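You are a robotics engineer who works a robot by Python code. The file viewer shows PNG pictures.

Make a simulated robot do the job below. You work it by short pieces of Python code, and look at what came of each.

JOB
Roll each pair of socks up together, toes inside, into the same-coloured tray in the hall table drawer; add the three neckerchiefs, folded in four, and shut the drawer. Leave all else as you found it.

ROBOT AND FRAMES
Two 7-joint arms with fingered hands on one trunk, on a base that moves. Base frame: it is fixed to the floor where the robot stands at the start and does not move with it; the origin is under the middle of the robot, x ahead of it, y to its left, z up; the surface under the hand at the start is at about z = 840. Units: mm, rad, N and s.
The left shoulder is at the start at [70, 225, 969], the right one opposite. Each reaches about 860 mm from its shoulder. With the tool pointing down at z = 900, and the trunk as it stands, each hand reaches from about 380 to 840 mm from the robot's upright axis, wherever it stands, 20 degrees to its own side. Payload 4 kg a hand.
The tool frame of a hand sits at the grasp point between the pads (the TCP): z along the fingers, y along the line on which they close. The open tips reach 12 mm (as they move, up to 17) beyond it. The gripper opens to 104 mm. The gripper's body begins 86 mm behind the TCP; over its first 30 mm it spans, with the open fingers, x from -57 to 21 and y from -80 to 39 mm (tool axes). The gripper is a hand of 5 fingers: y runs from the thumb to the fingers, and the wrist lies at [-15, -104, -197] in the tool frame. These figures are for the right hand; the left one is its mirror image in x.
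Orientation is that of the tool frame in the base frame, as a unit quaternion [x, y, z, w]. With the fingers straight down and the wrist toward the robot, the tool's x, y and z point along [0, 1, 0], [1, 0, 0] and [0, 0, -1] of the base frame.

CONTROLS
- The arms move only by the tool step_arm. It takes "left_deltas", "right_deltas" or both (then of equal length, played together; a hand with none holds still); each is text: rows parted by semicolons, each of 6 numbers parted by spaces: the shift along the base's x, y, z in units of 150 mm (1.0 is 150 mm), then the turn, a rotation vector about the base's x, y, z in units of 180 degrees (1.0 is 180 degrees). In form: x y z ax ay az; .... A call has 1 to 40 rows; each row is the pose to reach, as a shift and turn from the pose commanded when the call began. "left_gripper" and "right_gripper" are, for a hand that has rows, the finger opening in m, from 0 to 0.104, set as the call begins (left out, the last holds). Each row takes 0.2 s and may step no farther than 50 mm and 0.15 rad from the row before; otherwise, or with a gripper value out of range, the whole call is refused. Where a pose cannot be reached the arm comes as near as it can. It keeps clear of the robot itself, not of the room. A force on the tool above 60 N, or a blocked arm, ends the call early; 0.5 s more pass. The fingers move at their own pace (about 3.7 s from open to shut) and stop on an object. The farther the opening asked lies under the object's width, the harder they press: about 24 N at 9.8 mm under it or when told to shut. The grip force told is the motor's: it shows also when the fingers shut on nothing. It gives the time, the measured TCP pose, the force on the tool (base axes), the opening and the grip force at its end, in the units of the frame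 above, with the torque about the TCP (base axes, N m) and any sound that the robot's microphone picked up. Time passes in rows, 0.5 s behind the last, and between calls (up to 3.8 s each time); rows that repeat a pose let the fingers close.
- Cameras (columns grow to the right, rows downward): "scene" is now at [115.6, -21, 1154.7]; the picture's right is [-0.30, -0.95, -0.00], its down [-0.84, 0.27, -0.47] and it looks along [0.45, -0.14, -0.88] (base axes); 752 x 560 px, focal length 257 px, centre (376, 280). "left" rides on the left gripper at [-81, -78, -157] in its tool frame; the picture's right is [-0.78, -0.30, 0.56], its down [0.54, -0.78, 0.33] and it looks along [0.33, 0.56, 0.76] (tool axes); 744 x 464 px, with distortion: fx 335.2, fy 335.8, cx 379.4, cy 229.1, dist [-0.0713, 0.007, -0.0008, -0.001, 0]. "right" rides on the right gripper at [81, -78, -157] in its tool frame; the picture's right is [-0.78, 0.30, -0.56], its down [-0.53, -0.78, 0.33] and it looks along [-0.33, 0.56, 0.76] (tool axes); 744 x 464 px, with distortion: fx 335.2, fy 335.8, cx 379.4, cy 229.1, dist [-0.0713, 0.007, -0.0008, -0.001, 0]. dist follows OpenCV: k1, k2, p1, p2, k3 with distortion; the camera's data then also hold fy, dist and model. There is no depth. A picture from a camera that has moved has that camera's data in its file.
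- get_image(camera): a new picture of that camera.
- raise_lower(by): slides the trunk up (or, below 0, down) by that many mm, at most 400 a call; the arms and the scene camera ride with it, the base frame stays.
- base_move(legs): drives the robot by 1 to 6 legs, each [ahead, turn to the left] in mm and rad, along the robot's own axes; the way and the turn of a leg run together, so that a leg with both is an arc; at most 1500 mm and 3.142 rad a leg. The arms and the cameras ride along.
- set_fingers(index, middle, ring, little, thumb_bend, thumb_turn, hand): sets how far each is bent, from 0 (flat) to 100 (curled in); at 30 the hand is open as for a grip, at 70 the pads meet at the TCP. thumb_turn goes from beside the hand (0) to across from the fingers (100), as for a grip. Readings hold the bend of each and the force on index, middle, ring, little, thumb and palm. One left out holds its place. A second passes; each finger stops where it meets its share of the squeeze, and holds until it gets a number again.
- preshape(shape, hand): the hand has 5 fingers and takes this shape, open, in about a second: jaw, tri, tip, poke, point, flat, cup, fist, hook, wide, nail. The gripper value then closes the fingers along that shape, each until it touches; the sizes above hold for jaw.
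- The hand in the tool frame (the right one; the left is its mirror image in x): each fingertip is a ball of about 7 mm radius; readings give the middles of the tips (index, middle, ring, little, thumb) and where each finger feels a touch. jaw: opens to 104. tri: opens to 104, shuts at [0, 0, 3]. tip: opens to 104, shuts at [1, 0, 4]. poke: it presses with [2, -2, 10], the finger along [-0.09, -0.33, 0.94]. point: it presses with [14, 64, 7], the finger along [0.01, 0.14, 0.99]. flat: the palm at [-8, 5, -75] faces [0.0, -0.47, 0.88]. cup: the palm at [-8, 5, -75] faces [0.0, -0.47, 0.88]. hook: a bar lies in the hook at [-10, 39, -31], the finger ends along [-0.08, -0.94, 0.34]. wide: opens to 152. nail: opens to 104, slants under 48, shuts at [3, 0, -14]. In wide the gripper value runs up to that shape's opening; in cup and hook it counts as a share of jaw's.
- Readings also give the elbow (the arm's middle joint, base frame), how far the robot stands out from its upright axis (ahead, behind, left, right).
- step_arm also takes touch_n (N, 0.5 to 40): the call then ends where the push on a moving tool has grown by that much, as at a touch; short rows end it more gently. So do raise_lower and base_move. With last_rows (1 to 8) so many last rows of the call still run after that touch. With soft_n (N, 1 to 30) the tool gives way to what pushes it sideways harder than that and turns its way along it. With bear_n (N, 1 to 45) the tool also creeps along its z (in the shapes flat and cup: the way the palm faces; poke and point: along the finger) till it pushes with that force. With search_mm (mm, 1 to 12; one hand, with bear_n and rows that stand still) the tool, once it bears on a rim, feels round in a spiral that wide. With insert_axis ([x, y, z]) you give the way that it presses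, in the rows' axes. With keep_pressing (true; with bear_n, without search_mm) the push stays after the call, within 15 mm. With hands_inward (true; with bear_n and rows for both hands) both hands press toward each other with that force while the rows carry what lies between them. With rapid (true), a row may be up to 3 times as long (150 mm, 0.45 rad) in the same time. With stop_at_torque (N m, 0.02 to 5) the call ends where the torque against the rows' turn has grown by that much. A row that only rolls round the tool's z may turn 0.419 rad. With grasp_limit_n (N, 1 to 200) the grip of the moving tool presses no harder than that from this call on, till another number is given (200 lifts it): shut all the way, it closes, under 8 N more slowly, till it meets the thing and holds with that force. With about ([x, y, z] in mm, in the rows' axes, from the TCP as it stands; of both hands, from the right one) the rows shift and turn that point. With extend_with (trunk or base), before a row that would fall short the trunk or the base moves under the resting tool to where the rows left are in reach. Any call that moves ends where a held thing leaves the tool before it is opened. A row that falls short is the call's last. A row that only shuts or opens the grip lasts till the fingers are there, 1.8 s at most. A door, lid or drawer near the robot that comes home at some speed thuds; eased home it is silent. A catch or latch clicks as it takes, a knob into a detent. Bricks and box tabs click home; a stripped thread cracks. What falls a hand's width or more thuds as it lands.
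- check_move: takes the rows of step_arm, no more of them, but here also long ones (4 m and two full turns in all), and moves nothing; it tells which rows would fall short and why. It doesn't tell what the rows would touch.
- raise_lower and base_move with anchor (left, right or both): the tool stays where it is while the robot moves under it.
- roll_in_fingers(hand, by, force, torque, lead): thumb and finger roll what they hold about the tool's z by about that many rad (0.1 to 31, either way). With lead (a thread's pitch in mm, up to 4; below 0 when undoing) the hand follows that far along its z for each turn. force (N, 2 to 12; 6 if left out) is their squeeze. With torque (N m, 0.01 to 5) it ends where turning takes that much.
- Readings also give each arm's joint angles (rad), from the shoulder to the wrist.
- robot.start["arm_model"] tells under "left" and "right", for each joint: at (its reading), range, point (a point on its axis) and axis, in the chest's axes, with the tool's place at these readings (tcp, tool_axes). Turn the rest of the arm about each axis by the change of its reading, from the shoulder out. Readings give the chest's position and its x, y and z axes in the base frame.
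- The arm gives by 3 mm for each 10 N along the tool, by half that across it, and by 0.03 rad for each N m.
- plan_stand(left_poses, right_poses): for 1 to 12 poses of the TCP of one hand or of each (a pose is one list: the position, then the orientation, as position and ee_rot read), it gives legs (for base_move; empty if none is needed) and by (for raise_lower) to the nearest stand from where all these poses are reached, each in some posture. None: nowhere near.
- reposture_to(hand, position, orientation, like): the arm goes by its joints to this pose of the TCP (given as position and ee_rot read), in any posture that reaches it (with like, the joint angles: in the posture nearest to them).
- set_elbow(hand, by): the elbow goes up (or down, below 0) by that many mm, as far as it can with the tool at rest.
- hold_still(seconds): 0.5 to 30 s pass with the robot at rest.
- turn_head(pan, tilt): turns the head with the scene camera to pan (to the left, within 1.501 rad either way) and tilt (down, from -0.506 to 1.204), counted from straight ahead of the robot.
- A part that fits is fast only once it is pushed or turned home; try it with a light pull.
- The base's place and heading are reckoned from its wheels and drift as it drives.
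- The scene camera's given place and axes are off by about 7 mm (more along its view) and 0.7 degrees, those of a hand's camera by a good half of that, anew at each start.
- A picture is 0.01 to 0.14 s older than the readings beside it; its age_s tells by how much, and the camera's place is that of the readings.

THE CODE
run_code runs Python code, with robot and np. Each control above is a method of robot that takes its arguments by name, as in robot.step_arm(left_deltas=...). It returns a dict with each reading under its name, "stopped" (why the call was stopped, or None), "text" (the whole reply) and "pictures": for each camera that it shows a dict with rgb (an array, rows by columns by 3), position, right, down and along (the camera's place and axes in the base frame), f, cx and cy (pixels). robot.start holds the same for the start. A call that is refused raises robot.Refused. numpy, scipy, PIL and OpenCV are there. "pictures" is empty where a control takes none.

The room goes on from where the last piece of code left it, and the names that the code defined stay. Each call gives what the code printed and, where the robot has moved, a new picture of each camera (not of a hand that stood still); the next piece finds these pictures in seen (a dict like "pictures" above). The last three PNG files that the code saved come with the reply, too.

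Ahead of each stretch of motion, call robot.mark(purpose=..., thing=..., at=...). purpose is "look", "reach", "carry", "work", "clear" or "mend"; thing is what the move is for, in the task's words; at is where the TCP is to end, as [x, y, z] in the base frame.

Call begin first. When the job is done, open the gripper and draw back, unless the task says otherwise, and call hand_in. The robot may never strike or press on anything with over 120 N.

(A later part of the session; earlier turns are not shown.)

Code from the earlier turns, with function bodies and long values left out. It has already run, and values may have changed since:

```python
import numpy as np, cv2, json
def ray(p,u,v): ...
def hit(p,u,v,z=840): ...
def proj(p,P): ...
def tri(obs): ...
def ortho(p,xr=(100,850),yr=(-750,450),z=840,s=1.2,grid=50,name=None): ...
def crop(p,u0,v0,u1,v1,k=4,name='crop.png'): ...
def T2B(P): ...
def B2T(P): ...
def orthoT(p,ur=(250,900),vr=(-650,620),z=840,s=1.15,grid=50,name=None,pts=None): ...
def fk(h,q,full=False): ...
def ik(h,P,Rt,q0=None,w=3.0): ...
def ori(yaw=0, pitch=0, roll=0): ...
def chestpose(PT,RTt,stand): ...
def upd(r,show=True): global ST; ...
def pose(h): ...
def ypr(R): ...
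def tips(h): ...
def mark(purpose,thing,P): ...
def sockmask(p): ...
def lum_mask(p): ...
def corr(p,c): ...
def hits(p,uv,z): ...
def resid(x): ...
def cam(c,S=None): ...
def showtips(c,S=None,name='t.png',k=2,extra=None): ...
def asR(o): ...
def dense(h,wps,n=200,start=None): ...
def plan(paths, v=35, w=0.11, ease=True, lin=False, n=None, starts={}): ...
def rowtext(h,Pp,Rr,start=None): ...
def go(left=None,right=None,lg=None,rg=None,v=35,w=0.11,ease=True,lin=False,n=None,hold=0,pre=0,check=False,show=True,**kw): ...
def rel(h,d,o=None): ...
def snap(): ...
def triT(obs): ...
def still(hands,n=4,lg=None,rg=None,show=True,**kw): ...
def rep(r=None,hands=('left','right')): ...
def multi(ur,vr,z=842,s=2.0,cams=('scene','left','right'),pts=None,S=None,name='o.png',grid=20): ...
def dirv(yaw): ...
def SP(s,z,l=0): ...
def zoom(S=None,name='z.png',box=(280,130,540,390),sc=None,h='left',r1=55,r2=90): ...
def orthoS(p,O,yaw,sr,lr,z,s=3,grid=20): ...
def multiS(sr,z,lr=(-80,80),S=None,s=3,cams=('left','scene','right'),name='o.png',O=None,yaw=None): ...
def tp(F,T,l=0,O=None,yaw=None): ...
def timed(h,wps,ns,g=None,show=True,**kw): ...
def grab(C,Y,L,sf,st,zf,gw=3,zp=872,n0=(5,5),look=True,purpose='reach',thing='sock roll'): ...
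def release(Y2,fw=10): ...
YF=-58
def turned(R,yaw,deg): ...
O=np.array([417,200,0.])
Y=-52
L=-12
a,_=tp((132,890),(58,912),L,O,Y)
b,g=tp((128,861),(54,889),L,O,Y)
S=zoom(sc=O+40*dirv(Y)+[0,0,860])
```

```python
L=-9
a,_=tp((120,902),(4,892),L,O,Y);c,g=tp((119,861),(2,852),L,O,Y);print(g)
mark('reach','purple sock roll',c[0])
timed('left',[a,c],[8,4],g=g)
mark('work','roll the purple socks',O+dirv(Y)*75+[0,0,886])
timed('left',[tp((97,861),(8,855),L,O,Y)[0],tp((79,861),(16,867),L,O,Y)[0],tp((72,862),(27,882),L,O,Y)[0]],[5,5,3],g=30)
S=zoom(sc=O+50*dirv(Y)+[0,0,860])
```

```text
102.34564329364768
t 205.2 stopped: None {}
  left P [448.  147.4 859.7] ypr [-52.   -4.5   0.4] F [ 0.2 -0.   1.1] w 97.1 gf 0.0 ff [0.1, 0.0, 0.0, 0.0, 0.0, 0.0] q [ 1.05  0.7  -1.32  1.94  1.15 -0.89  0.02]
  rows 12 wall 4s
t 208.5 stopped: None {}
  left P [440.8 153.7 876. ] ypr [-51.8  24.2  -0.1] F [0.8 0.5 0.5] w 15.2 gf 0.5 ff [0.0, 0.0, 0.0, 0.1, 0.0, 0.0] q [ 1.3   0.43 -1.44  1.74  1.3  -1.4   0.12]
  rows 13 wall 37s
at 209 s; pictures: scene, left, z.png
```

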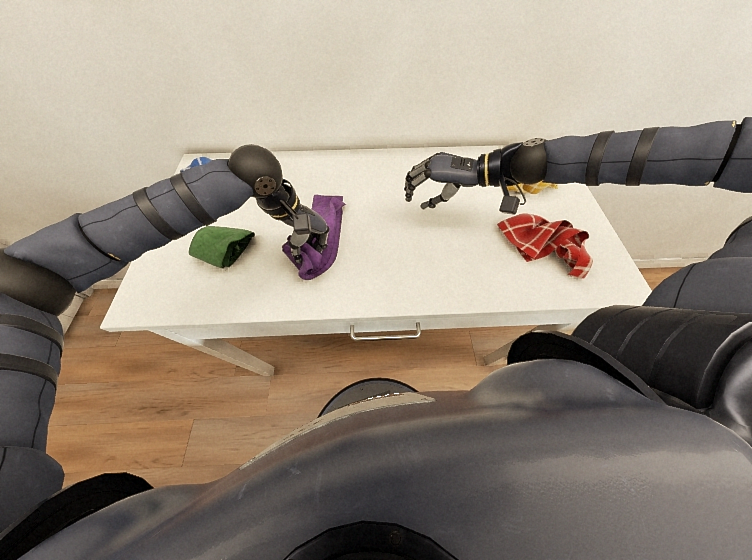

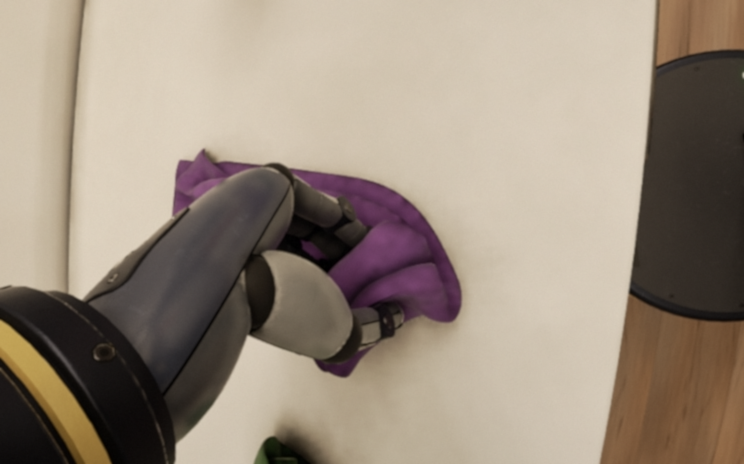

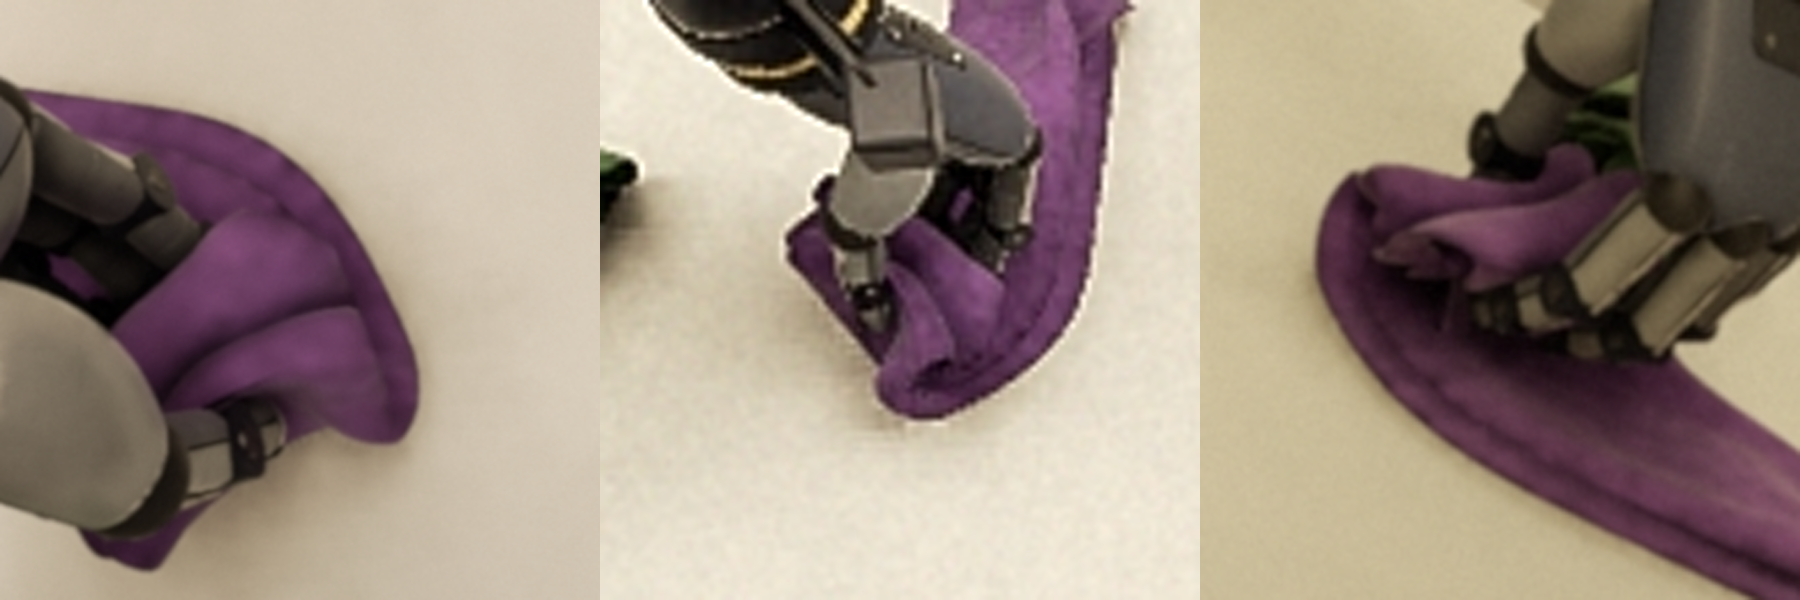

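```python
def PS(s,z,l=0): return O+dirv(Y)*s+dirv(Y+90)*l+[0,0,z]
timed('left',[(PS(62,886,L+1),(Y+4,40)),(PS(86,886,L+6),(Y+12,59))],[4,5],g=14)
S=zoom(name='z1.png')
O2=pose('left')[0].copy();Y2=Y+12
mark('clear','purple sock roll',O2+[0,0,30])
timed('left',[tp((14,864),(-4,891),0,O2,Y2)[0],tp((50,864),(2,888),0,O2,Y2)[0],tp((50,908),(-4,912),0,O2,Y2)[0]],[3,5,4],g=42)
S=zoom(sc=O2*[1,1,0]+[0,0,860]);multi((390,590),(50,250),z=862,s=3,S=S)
```

```text
t 210.9 stopped: None {}
  left P [467.6 130.3 885.7] ypr [-40.4  58.9  -0.4] F [ 3.  -1.   0.7] w 14.0 gf 0.0 ff [0.1, 0.0, 0.0, 0.0, 0.0, 0.0] q [ 1.39 -0.09 -1.57  0.94  1.45 -1.86  0.08]
  rows 9 wall 29s
t 213.8 stopped: None {}
  left P [485.2 116.1 913.3] ypr [-39.9   4.1   0.1] F [ 1.1 -0.4 -0.2] w 41.7 gf 0.1 ff [0.1, 0.0, 0.0, 0.1, 0.0, 0.0] q [ 1.28  0.48 -1.37  1.83  1.13 -1.15  0.38]
  rows 12 wall 23s
at 214 s; pictures: scene, left, z1.png, z.png, o.png
```

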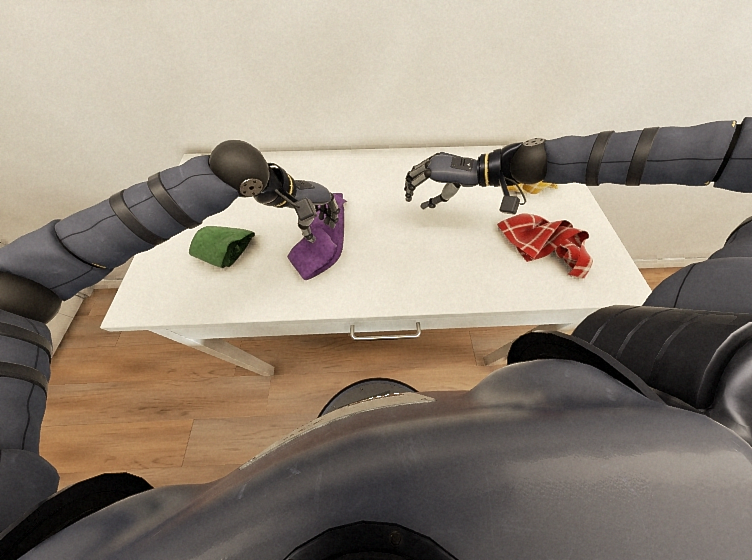

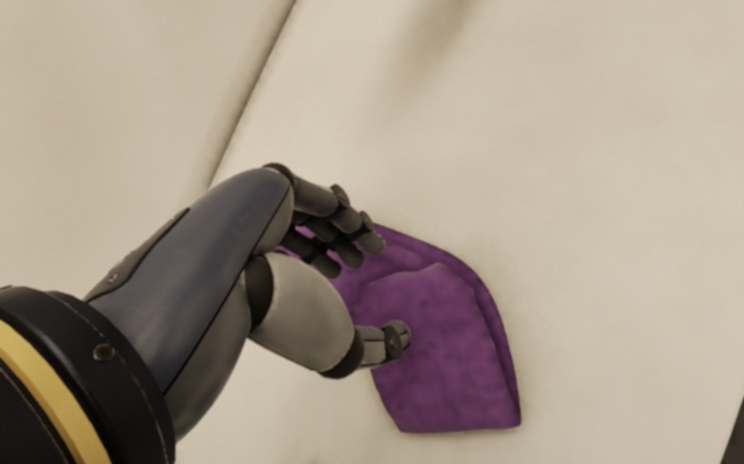

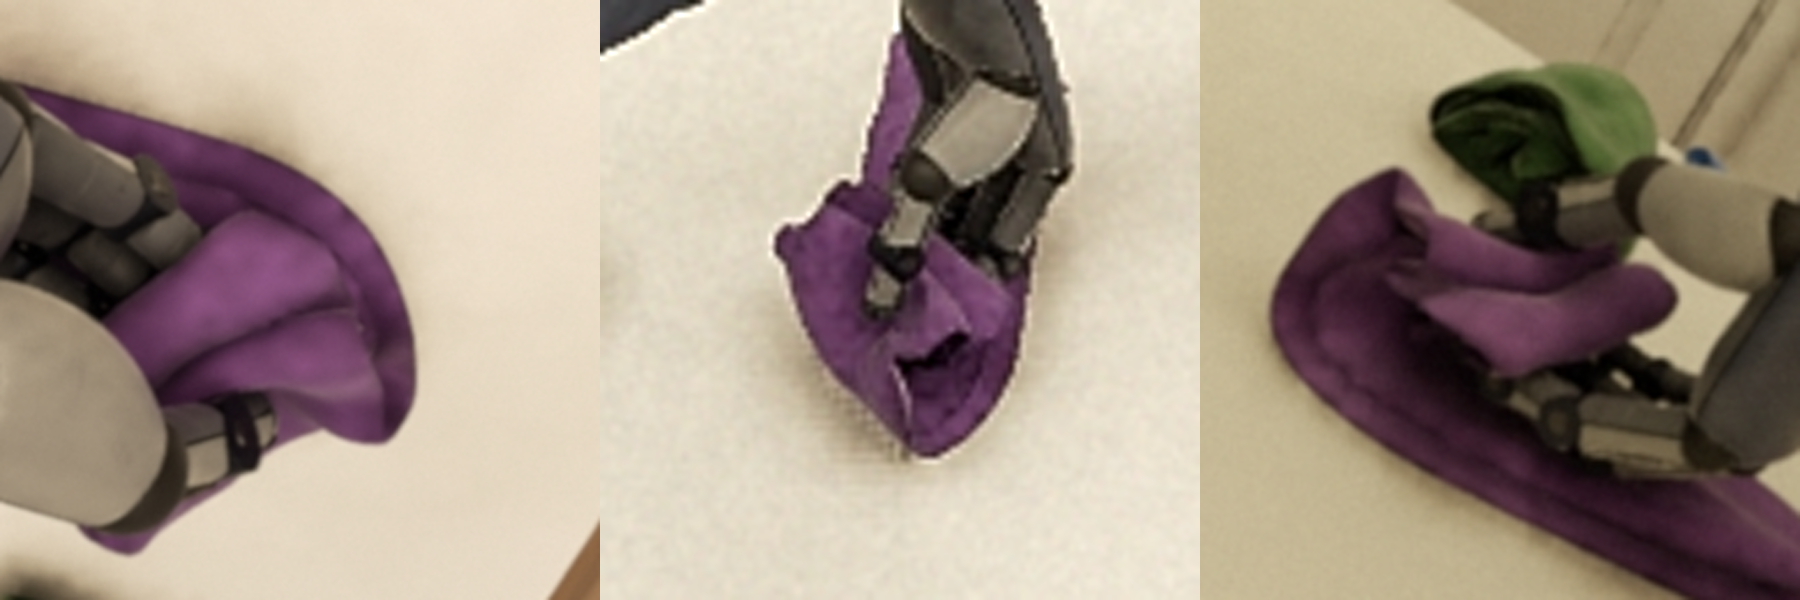

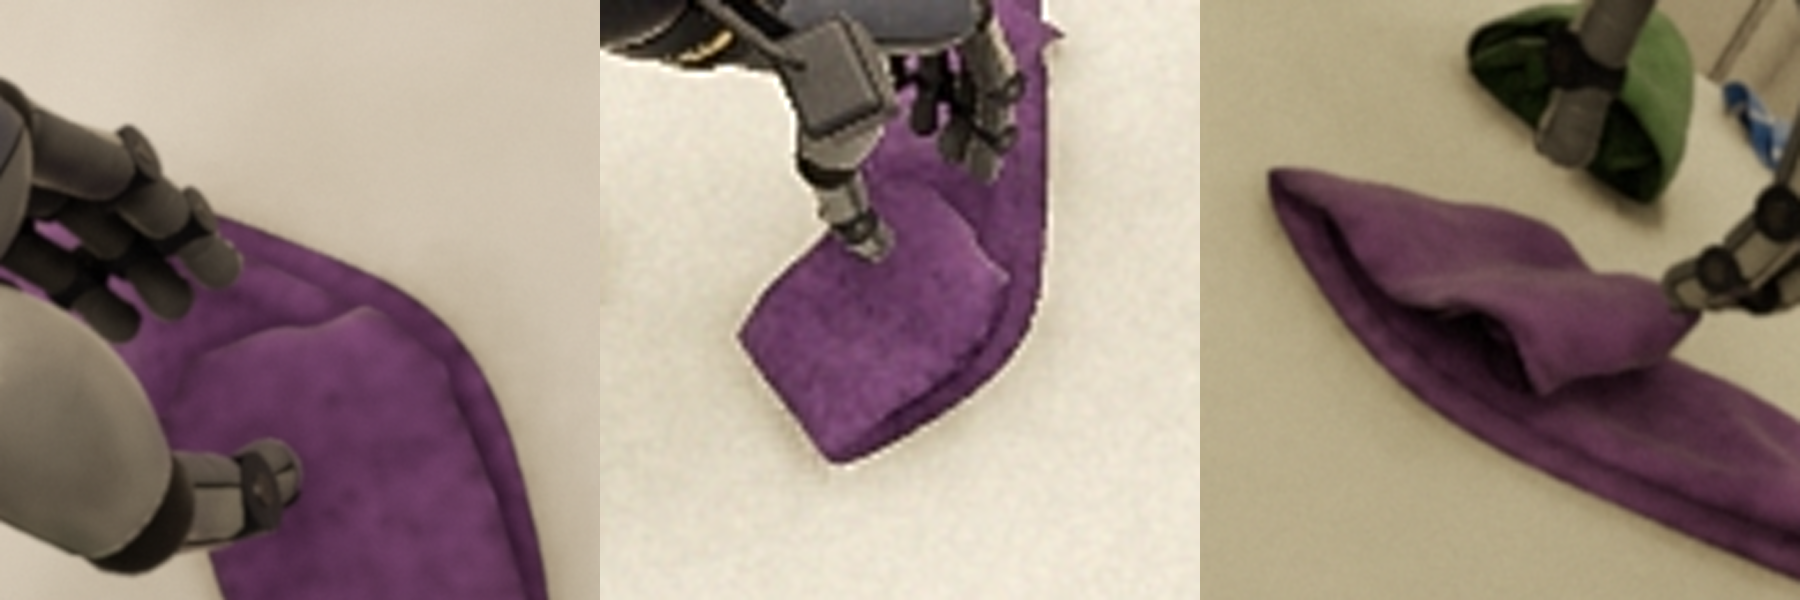

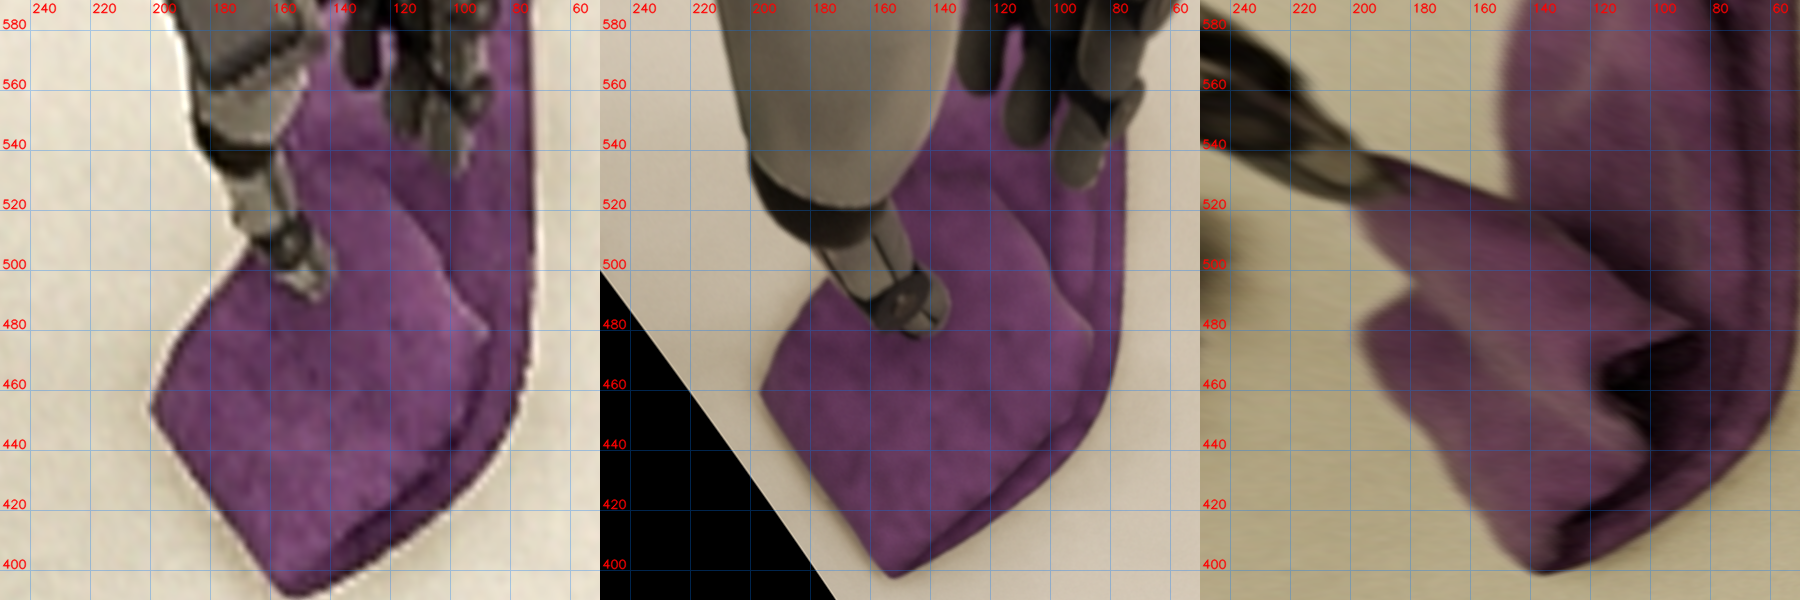

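```python
O=np.array([426,176,0.]);Y=-43;L=-8
a,_=tp((124,892),(46,910),L,O,Y);b,g=tp((121,861),(40,884),L,O,Y);print(b,g)
mark('mend','purple sock roll',b[0])
timed('left',[a,b],[5,4],g=g)
mark('work','roll the purple socks',tp((54,863),(37,889),L,O,Y)[0][0])
timed('left',[tp((90,861),(40,882),L,O,Y)[0],tp((66,862),(38,885),L,O,Y)[0],tp((52,863),(35,890),L,O,Y)[0]],[5,4,3],g=22)
S=zoom(sc=O+50*dirv(Y)+[0,0,860])
```

```text
(array([480.11718418, 114.59628964, 875.86689789]), (-43, np.float64(15.851928154286954))) 69.20213774008353
t 216.0 stopped: None {}
  left P [479.8 114.3 875.5] ypr [-43.  16.   0.] F [ 0.7 -0.7  0.7] w 69.4 gf 0.1 ff [0.2, 0.0, 0.1, 0.0, 0.1, 0.0] q [ 1.29  0.36 -1.44  1.67  1.21 -1.27  0.28]
  rows 9 wall 3s
t 218.8 stopped: None {}
  left P [455.4 138.2 878.8] ypr [-43.   57.9  -0.1] F [ 4.7 -1.4  0.8] w 14.8 gf 0.1 ff [0.0, 0.1, 0.0, 0.0, 0.1, 0.0] q [ 1.4  -0.03 -1.62  1.08  1.48 -1.82  0.1 ]
  rows 12 wall 27s
at 219 s; pictures: scene, left, z.png
```

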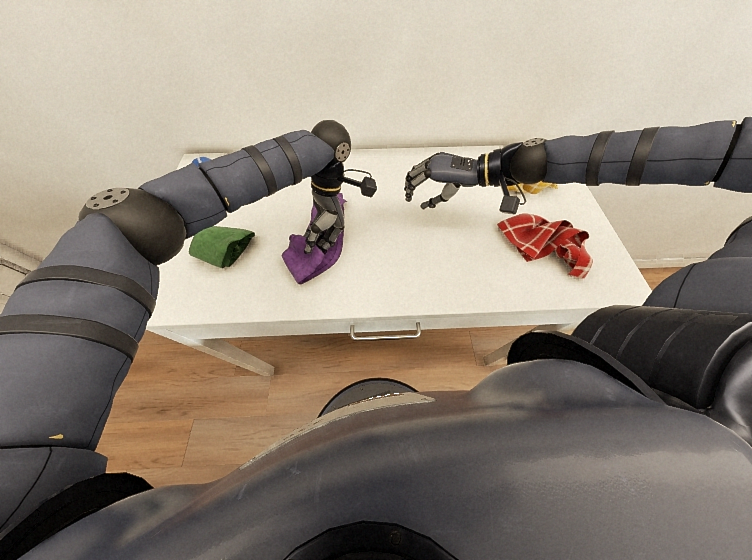

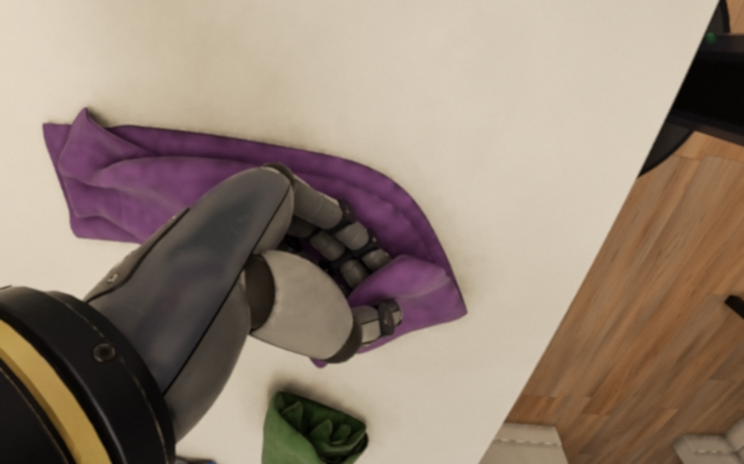

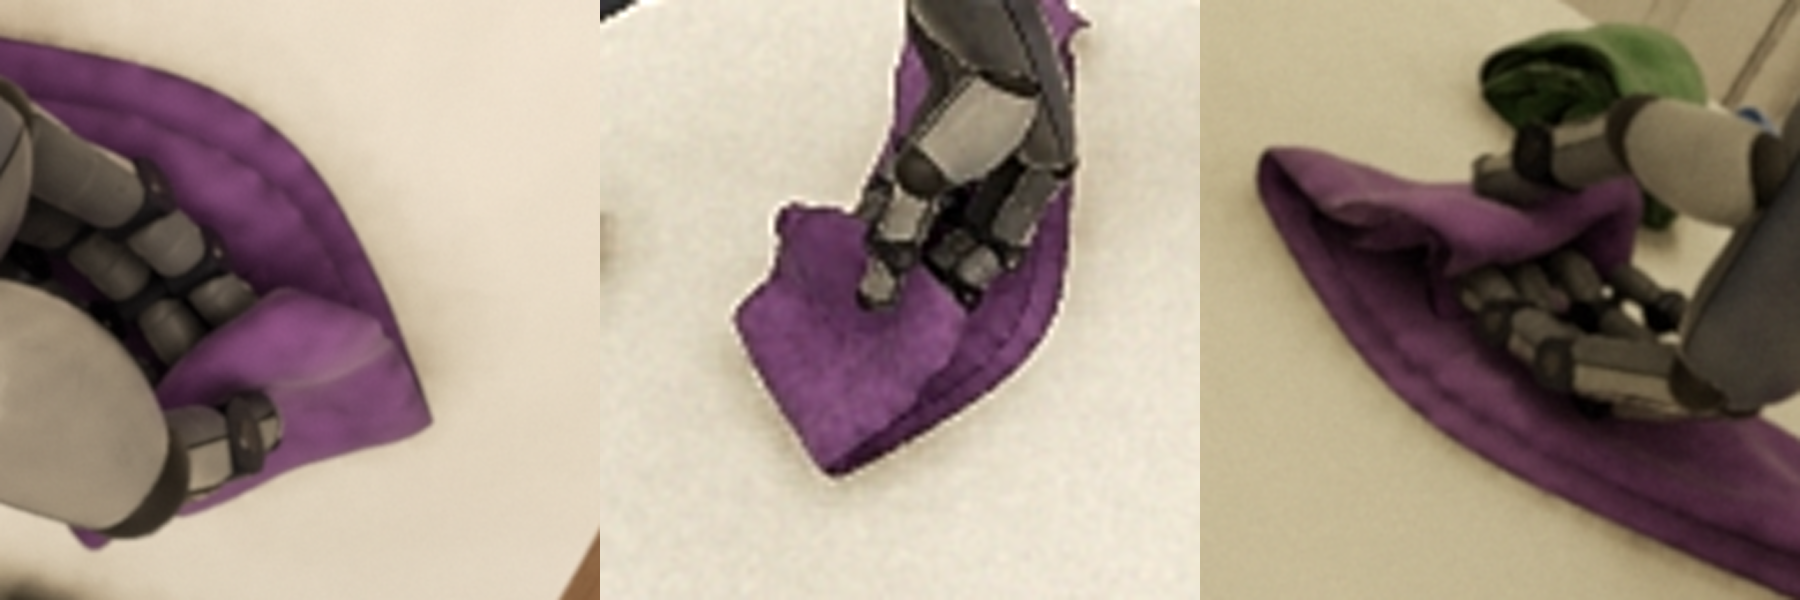

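```python
mark('clear','purple sock roll',tp((90,900),(20,905),L,O,Y)[0][0])
timed('left',[tp((58,860),(33,897),L,O,Y)[0],tp((92,862),(34,897),L,O,Y)[0],tp((85,903),(16,906),L,O,Y)[0]],[3,4,4],g=53)
S=zoom(sc=O+30*dirv(Y)+[0,0,860]);multiS((-50,130),860,S=S,O=O,yaw=Y)
```

```text
t 221.6 stopped: None {}
  left P [457.3 136.1 908.1] ypr [-43.1   2.3   0.2] F [-0.1  0.6 -0.8] w 53.4 gf 0.2 ff [0.0, 0.0, 0.0, 0.0, 0.1, 0.0] q [ 1.24  0.6  -1.37  1.95  1.13 -1.1   0.33]
  rows 11 wall 23s
at 222 s; pictures: scene, left, z.png, o.png
```

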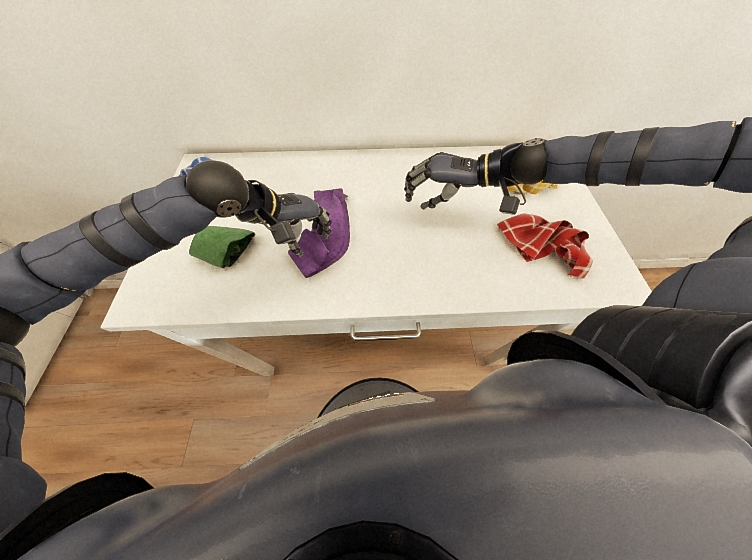

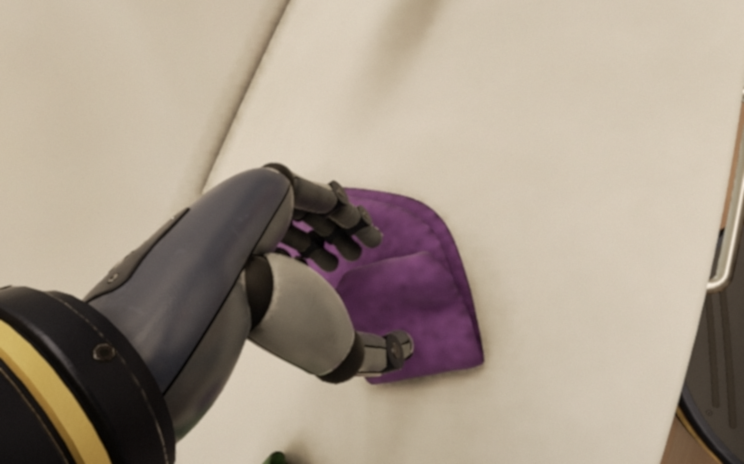

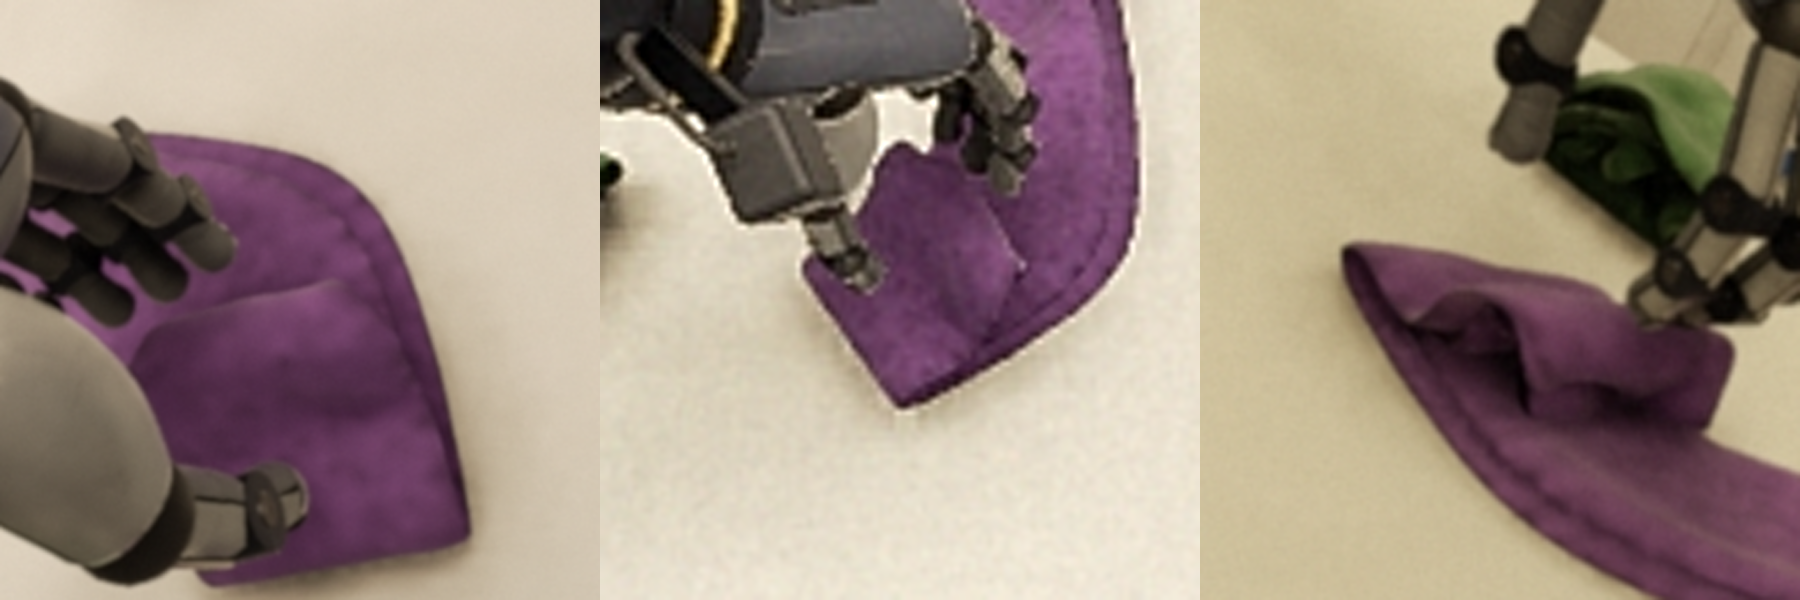

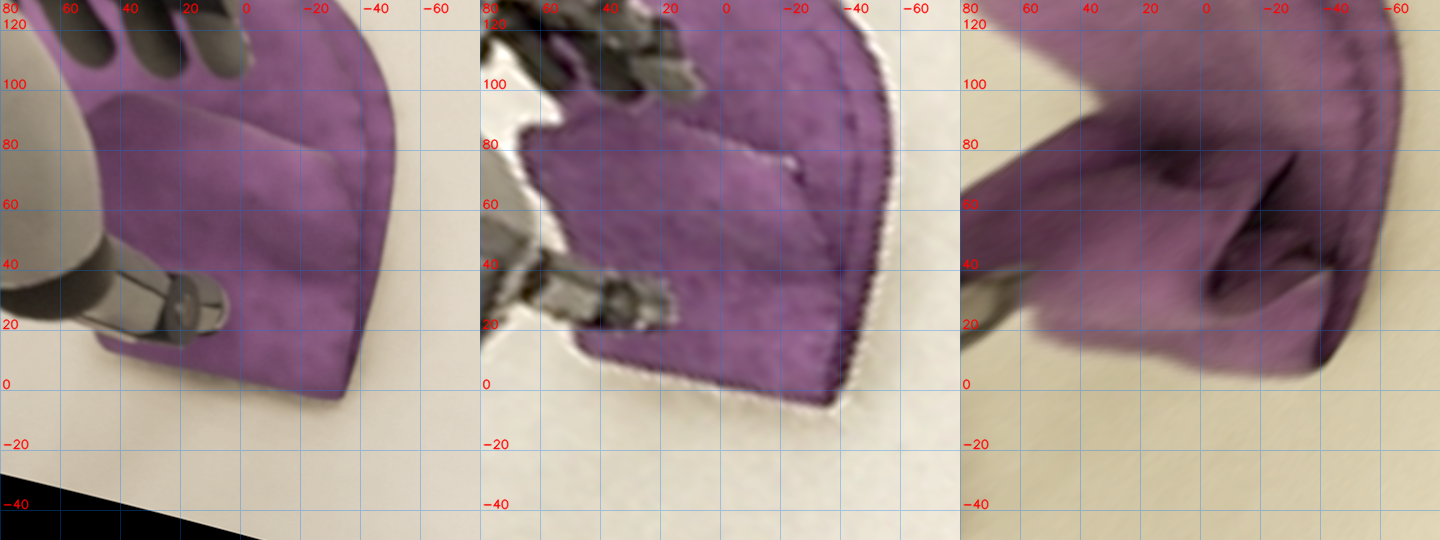

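```python
C=np.array([435,178,0.]);Y=-54;L=0
g=grab(C,Y,L,47,-12,876,n0=(5,4),thing='purple sock roll')
mark('work','roll the purple socks',(508,131,886))
e1,_=tp((44,866),(6,852),L,C,Y);e,g=tp((42,867),(23,859),L,C,Y);print(e,g)
timed('left',[e1,e],[5,5],g=2)
S=zoom(name='z2.png')
W=[((456,149,890),(-50,-2)),((470,142,905),(-38,22)),((490,135,902),(-24,44)),((507,132,887),(-16,55))]
go(left=W,check=True)
go(left=W[:2],v=12,w=0.11)
S=zoom()
```

```text
t 223.8 stopped: None {}
  left P [444.9 164.9 866.7] ypr [-53.9 -22.1  -0.2] F [-2.1  0.6  0. ] w 47.6 gf 0.0 ff [0.1, 0.0, 0.0, 0.0, 0.1, 0.0] q [ 0.95  0.88 -1.32  1.96  1.42 -0.49 -0.35]
  rows 9 wall 7s
(array([453.30469106, 152.80575416, 866.22572381]), (-54, np.float64(-22.833654177917545))) 5.615528128088304
t 226.4 stopped: None {}
  left P [452.6 152.8 866.1] ypr [-54.4 -22.9   0.3] F [-2.3  0.9 -0.2] w 0.0 gf 23.9 ff [0.0, 0.0, 0.0, 0.1, 0.0, 0.0] q [ 0.95  0.84 -1.32  1.94  1.38 -0.48 -0.32]
  rows 10 wall 27s
every row is in reach
left fingertips at the last pose, as now bent (base frame): [[519.0, -9.0, 883.0], [525.0, 2.0, 883.0], [538.0, 19.0, 888.0], [554.0, 26.0, 893.0], [514.0, 0.0, 896.0]]
t 228.9 stopped: None {}
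  left P [470.4 141.9 905.7] ypr [-37.8  22.3  -0.1] F [ 0.3 -0.2  0.3] w 0.0 gf 23.5 ff [0.0, 0.1, 0.1, 0.0, 0.0, 0.0] q [ 1.37  0.38 -1.44  1.67  1.3  -1.4   0.35]
  rows 10 wall 43s
at 229 s; pictures: scene, left, z1.png, z2.png, z.png
```

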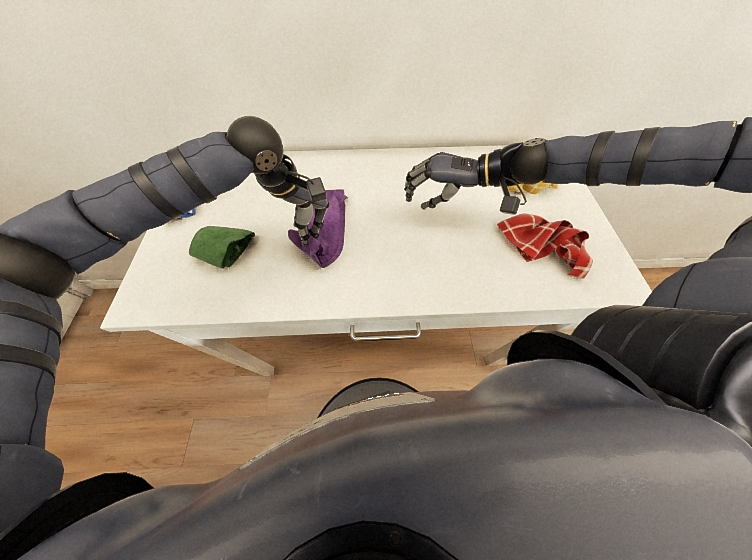

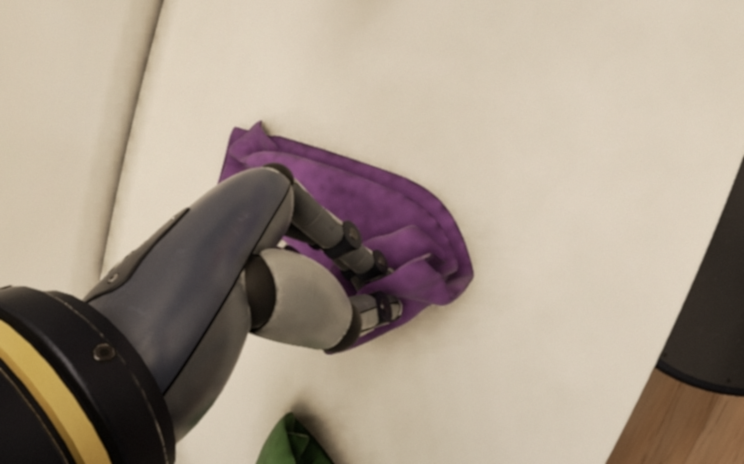

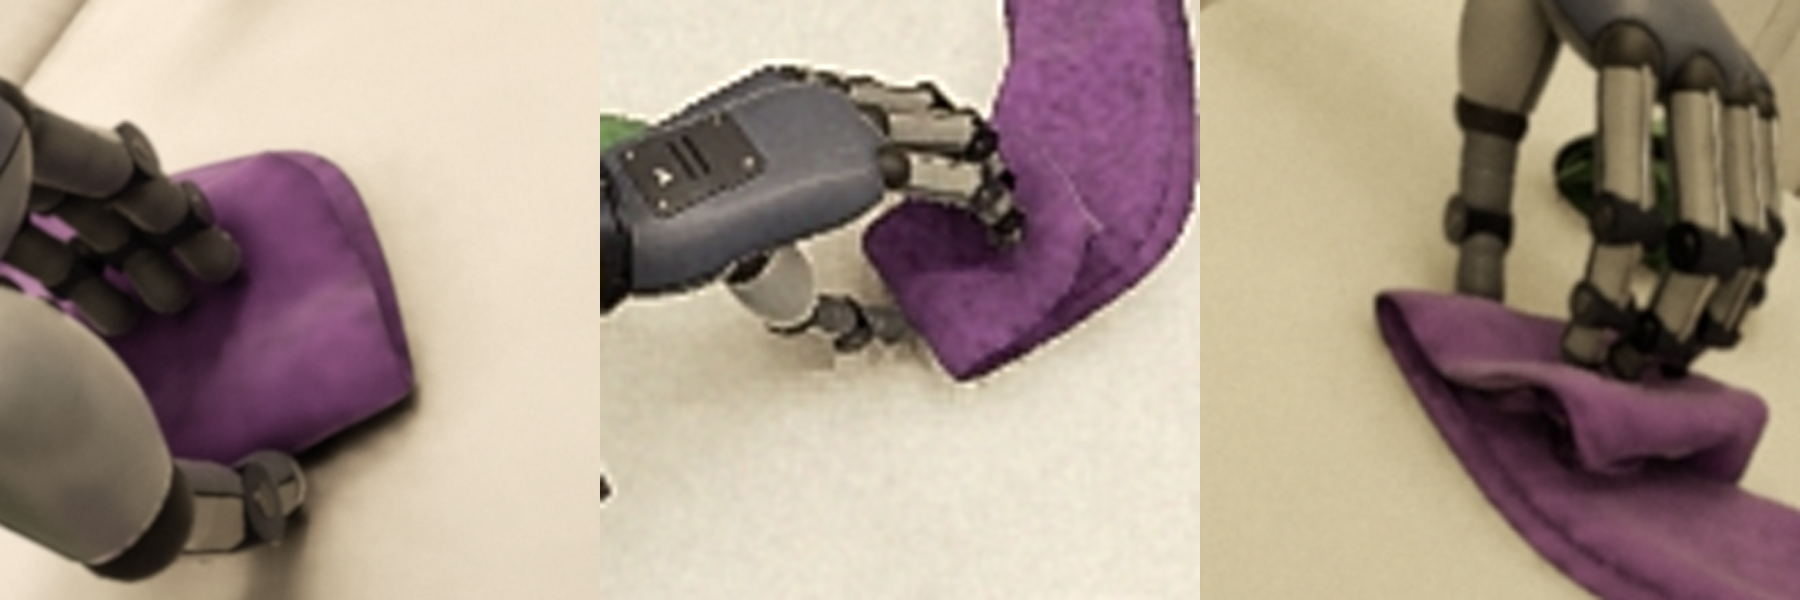

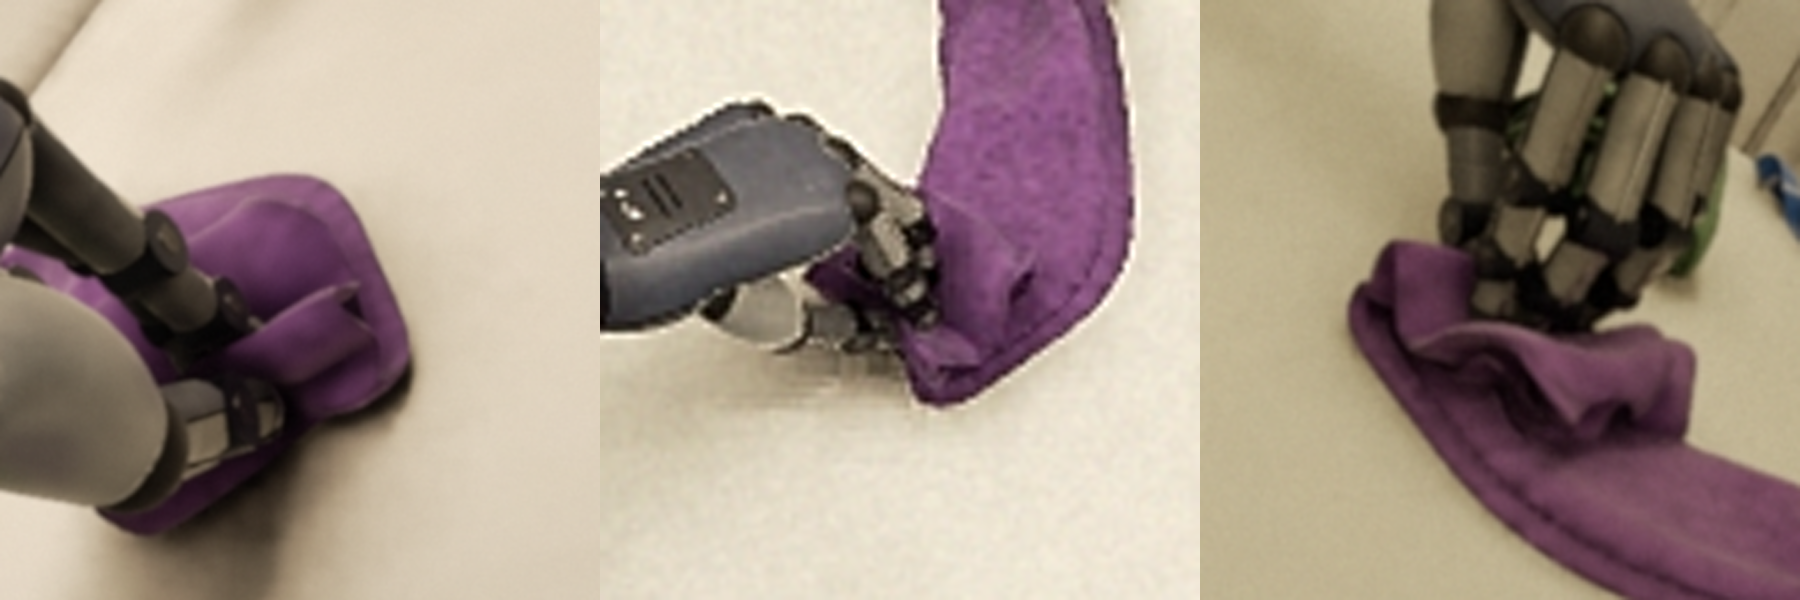

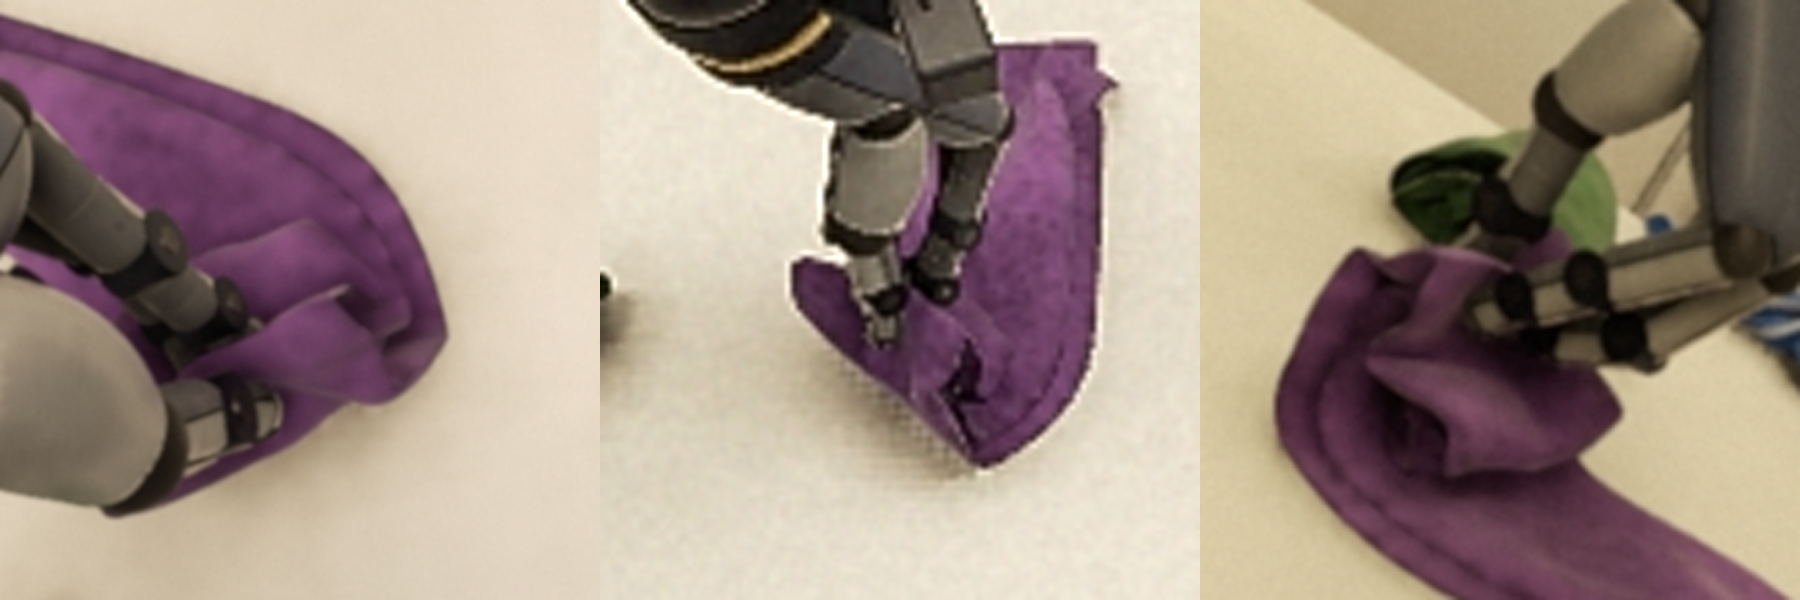

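```python
W=[((494,133,903),(-24,44)),((516,129,886),(-17,53))]
go(left=W,check=True)
go(left=W,v=12,w=0.11)
S=zoom()
```

```text
every row is in reach
left fingertips at the last pose, as now bent (base frame): [[526.0, -15.0, 882.0], [533.0, -3.0, 881.0], [546.0, 14.0, 886.0], [562.0, 20.0, 892.0], [522.0, -5.0, 893.0]]
t 235.0 stopped: None {}
  left P [515.5 129.  885.5] ypr [-16.8  52.9   0.2] F [3.4 0.1 1.9] w 0.0 gf 23.6 ff [0.0, 0.0, 0.0, 0.0, 0.0, 0.0] q [ 1.4  -0.14 -1.51  0.66  1.47 -1.76  0.25]
  rows 8 wall 38s
at 235 s; pictures: scene, left, z.png
```

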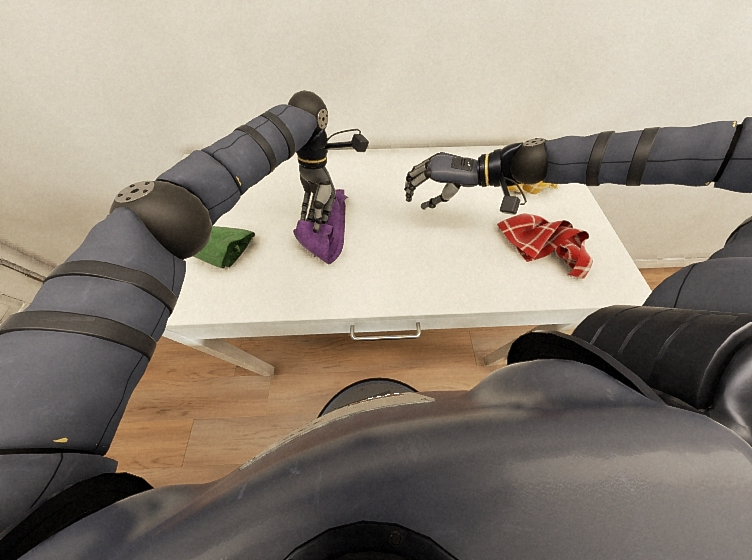

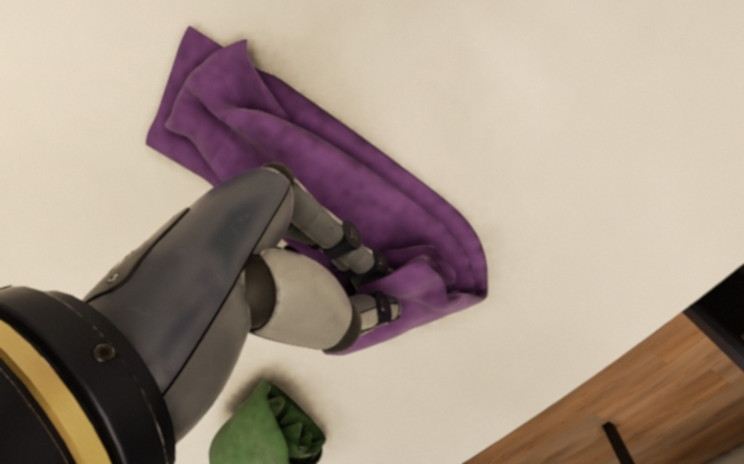

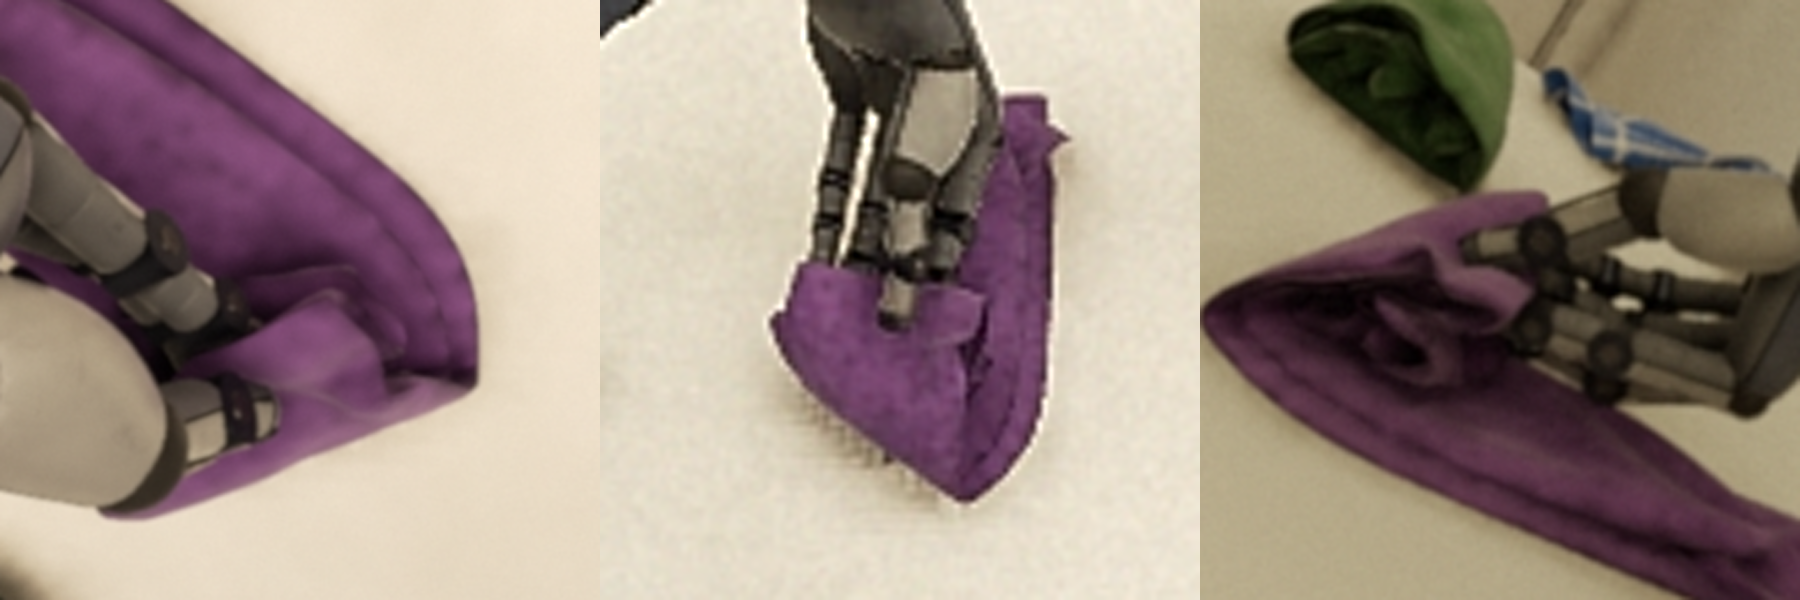

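```python
def release2(Y2,dl=0,fw=0,check=False):
    O2=pose('left')[0].copy()
    W=[tp((16+fw,868),(fw-7,895),dl*0.6,O2,Y2)[0],tp((46+fw,868),(fw-3,897),dl,O2,Y2)[0],tp((46+fw,914),(fw-9,917),dl,O2,Y2)[0]]
    if check: return go(left=W,check=True)
    mark('clear','sock roll',W[-1][0])
    timed('left',W,[4,4,4],g=40)
go(left=[((520,116,883),(-12,49))],v=6,ease=False)
release2(-12,check=True)
release2(-12)
S=zoom(sc=np.array([500,120,862]));multi((420,700),(20,210),z=862,s=3,S=S)
```

```text
t 240.0 stopped: None {}
  left P [520.6 116.2 882.7] ypr [-12.1  48.8  -0.2] F [ 3.5 -0.2  1.4] w 0.0 gf 23.8 ff [0.0, 0.0, 0.0, 0.0, 0.0, 0.0] q [ 1.4  -0.1  -1.48  0.75  1.46 -1.7   0.38]
  rows 3 wall 58s
every row is in reach
left fingertips at the last pose, as now bent (base frame): [[547.0, -39.0, 915.0], [554.0, -27.0, 914.0], [561.0, -7.0, 920.0], [570.0, 4.0, 931.0], [538.0, -27.0, 916.0]]
t 242.9 stopped: None {}
  left P [538.  112.1 920.2] ypr [-12.2   3.1   0. ] F [ 0.6  0.2 -0.4] w 41.3 gf 0.0 ff [0.1, 0.0, 0.1, 0.1, 0.0, 0.0] q [ 1.42  0.36 -1.52  1.7   0.96 -1.21  0.95]
  rows 12 wall 26s
at 243 s; pictures: scene, left, z.png, o.png
```

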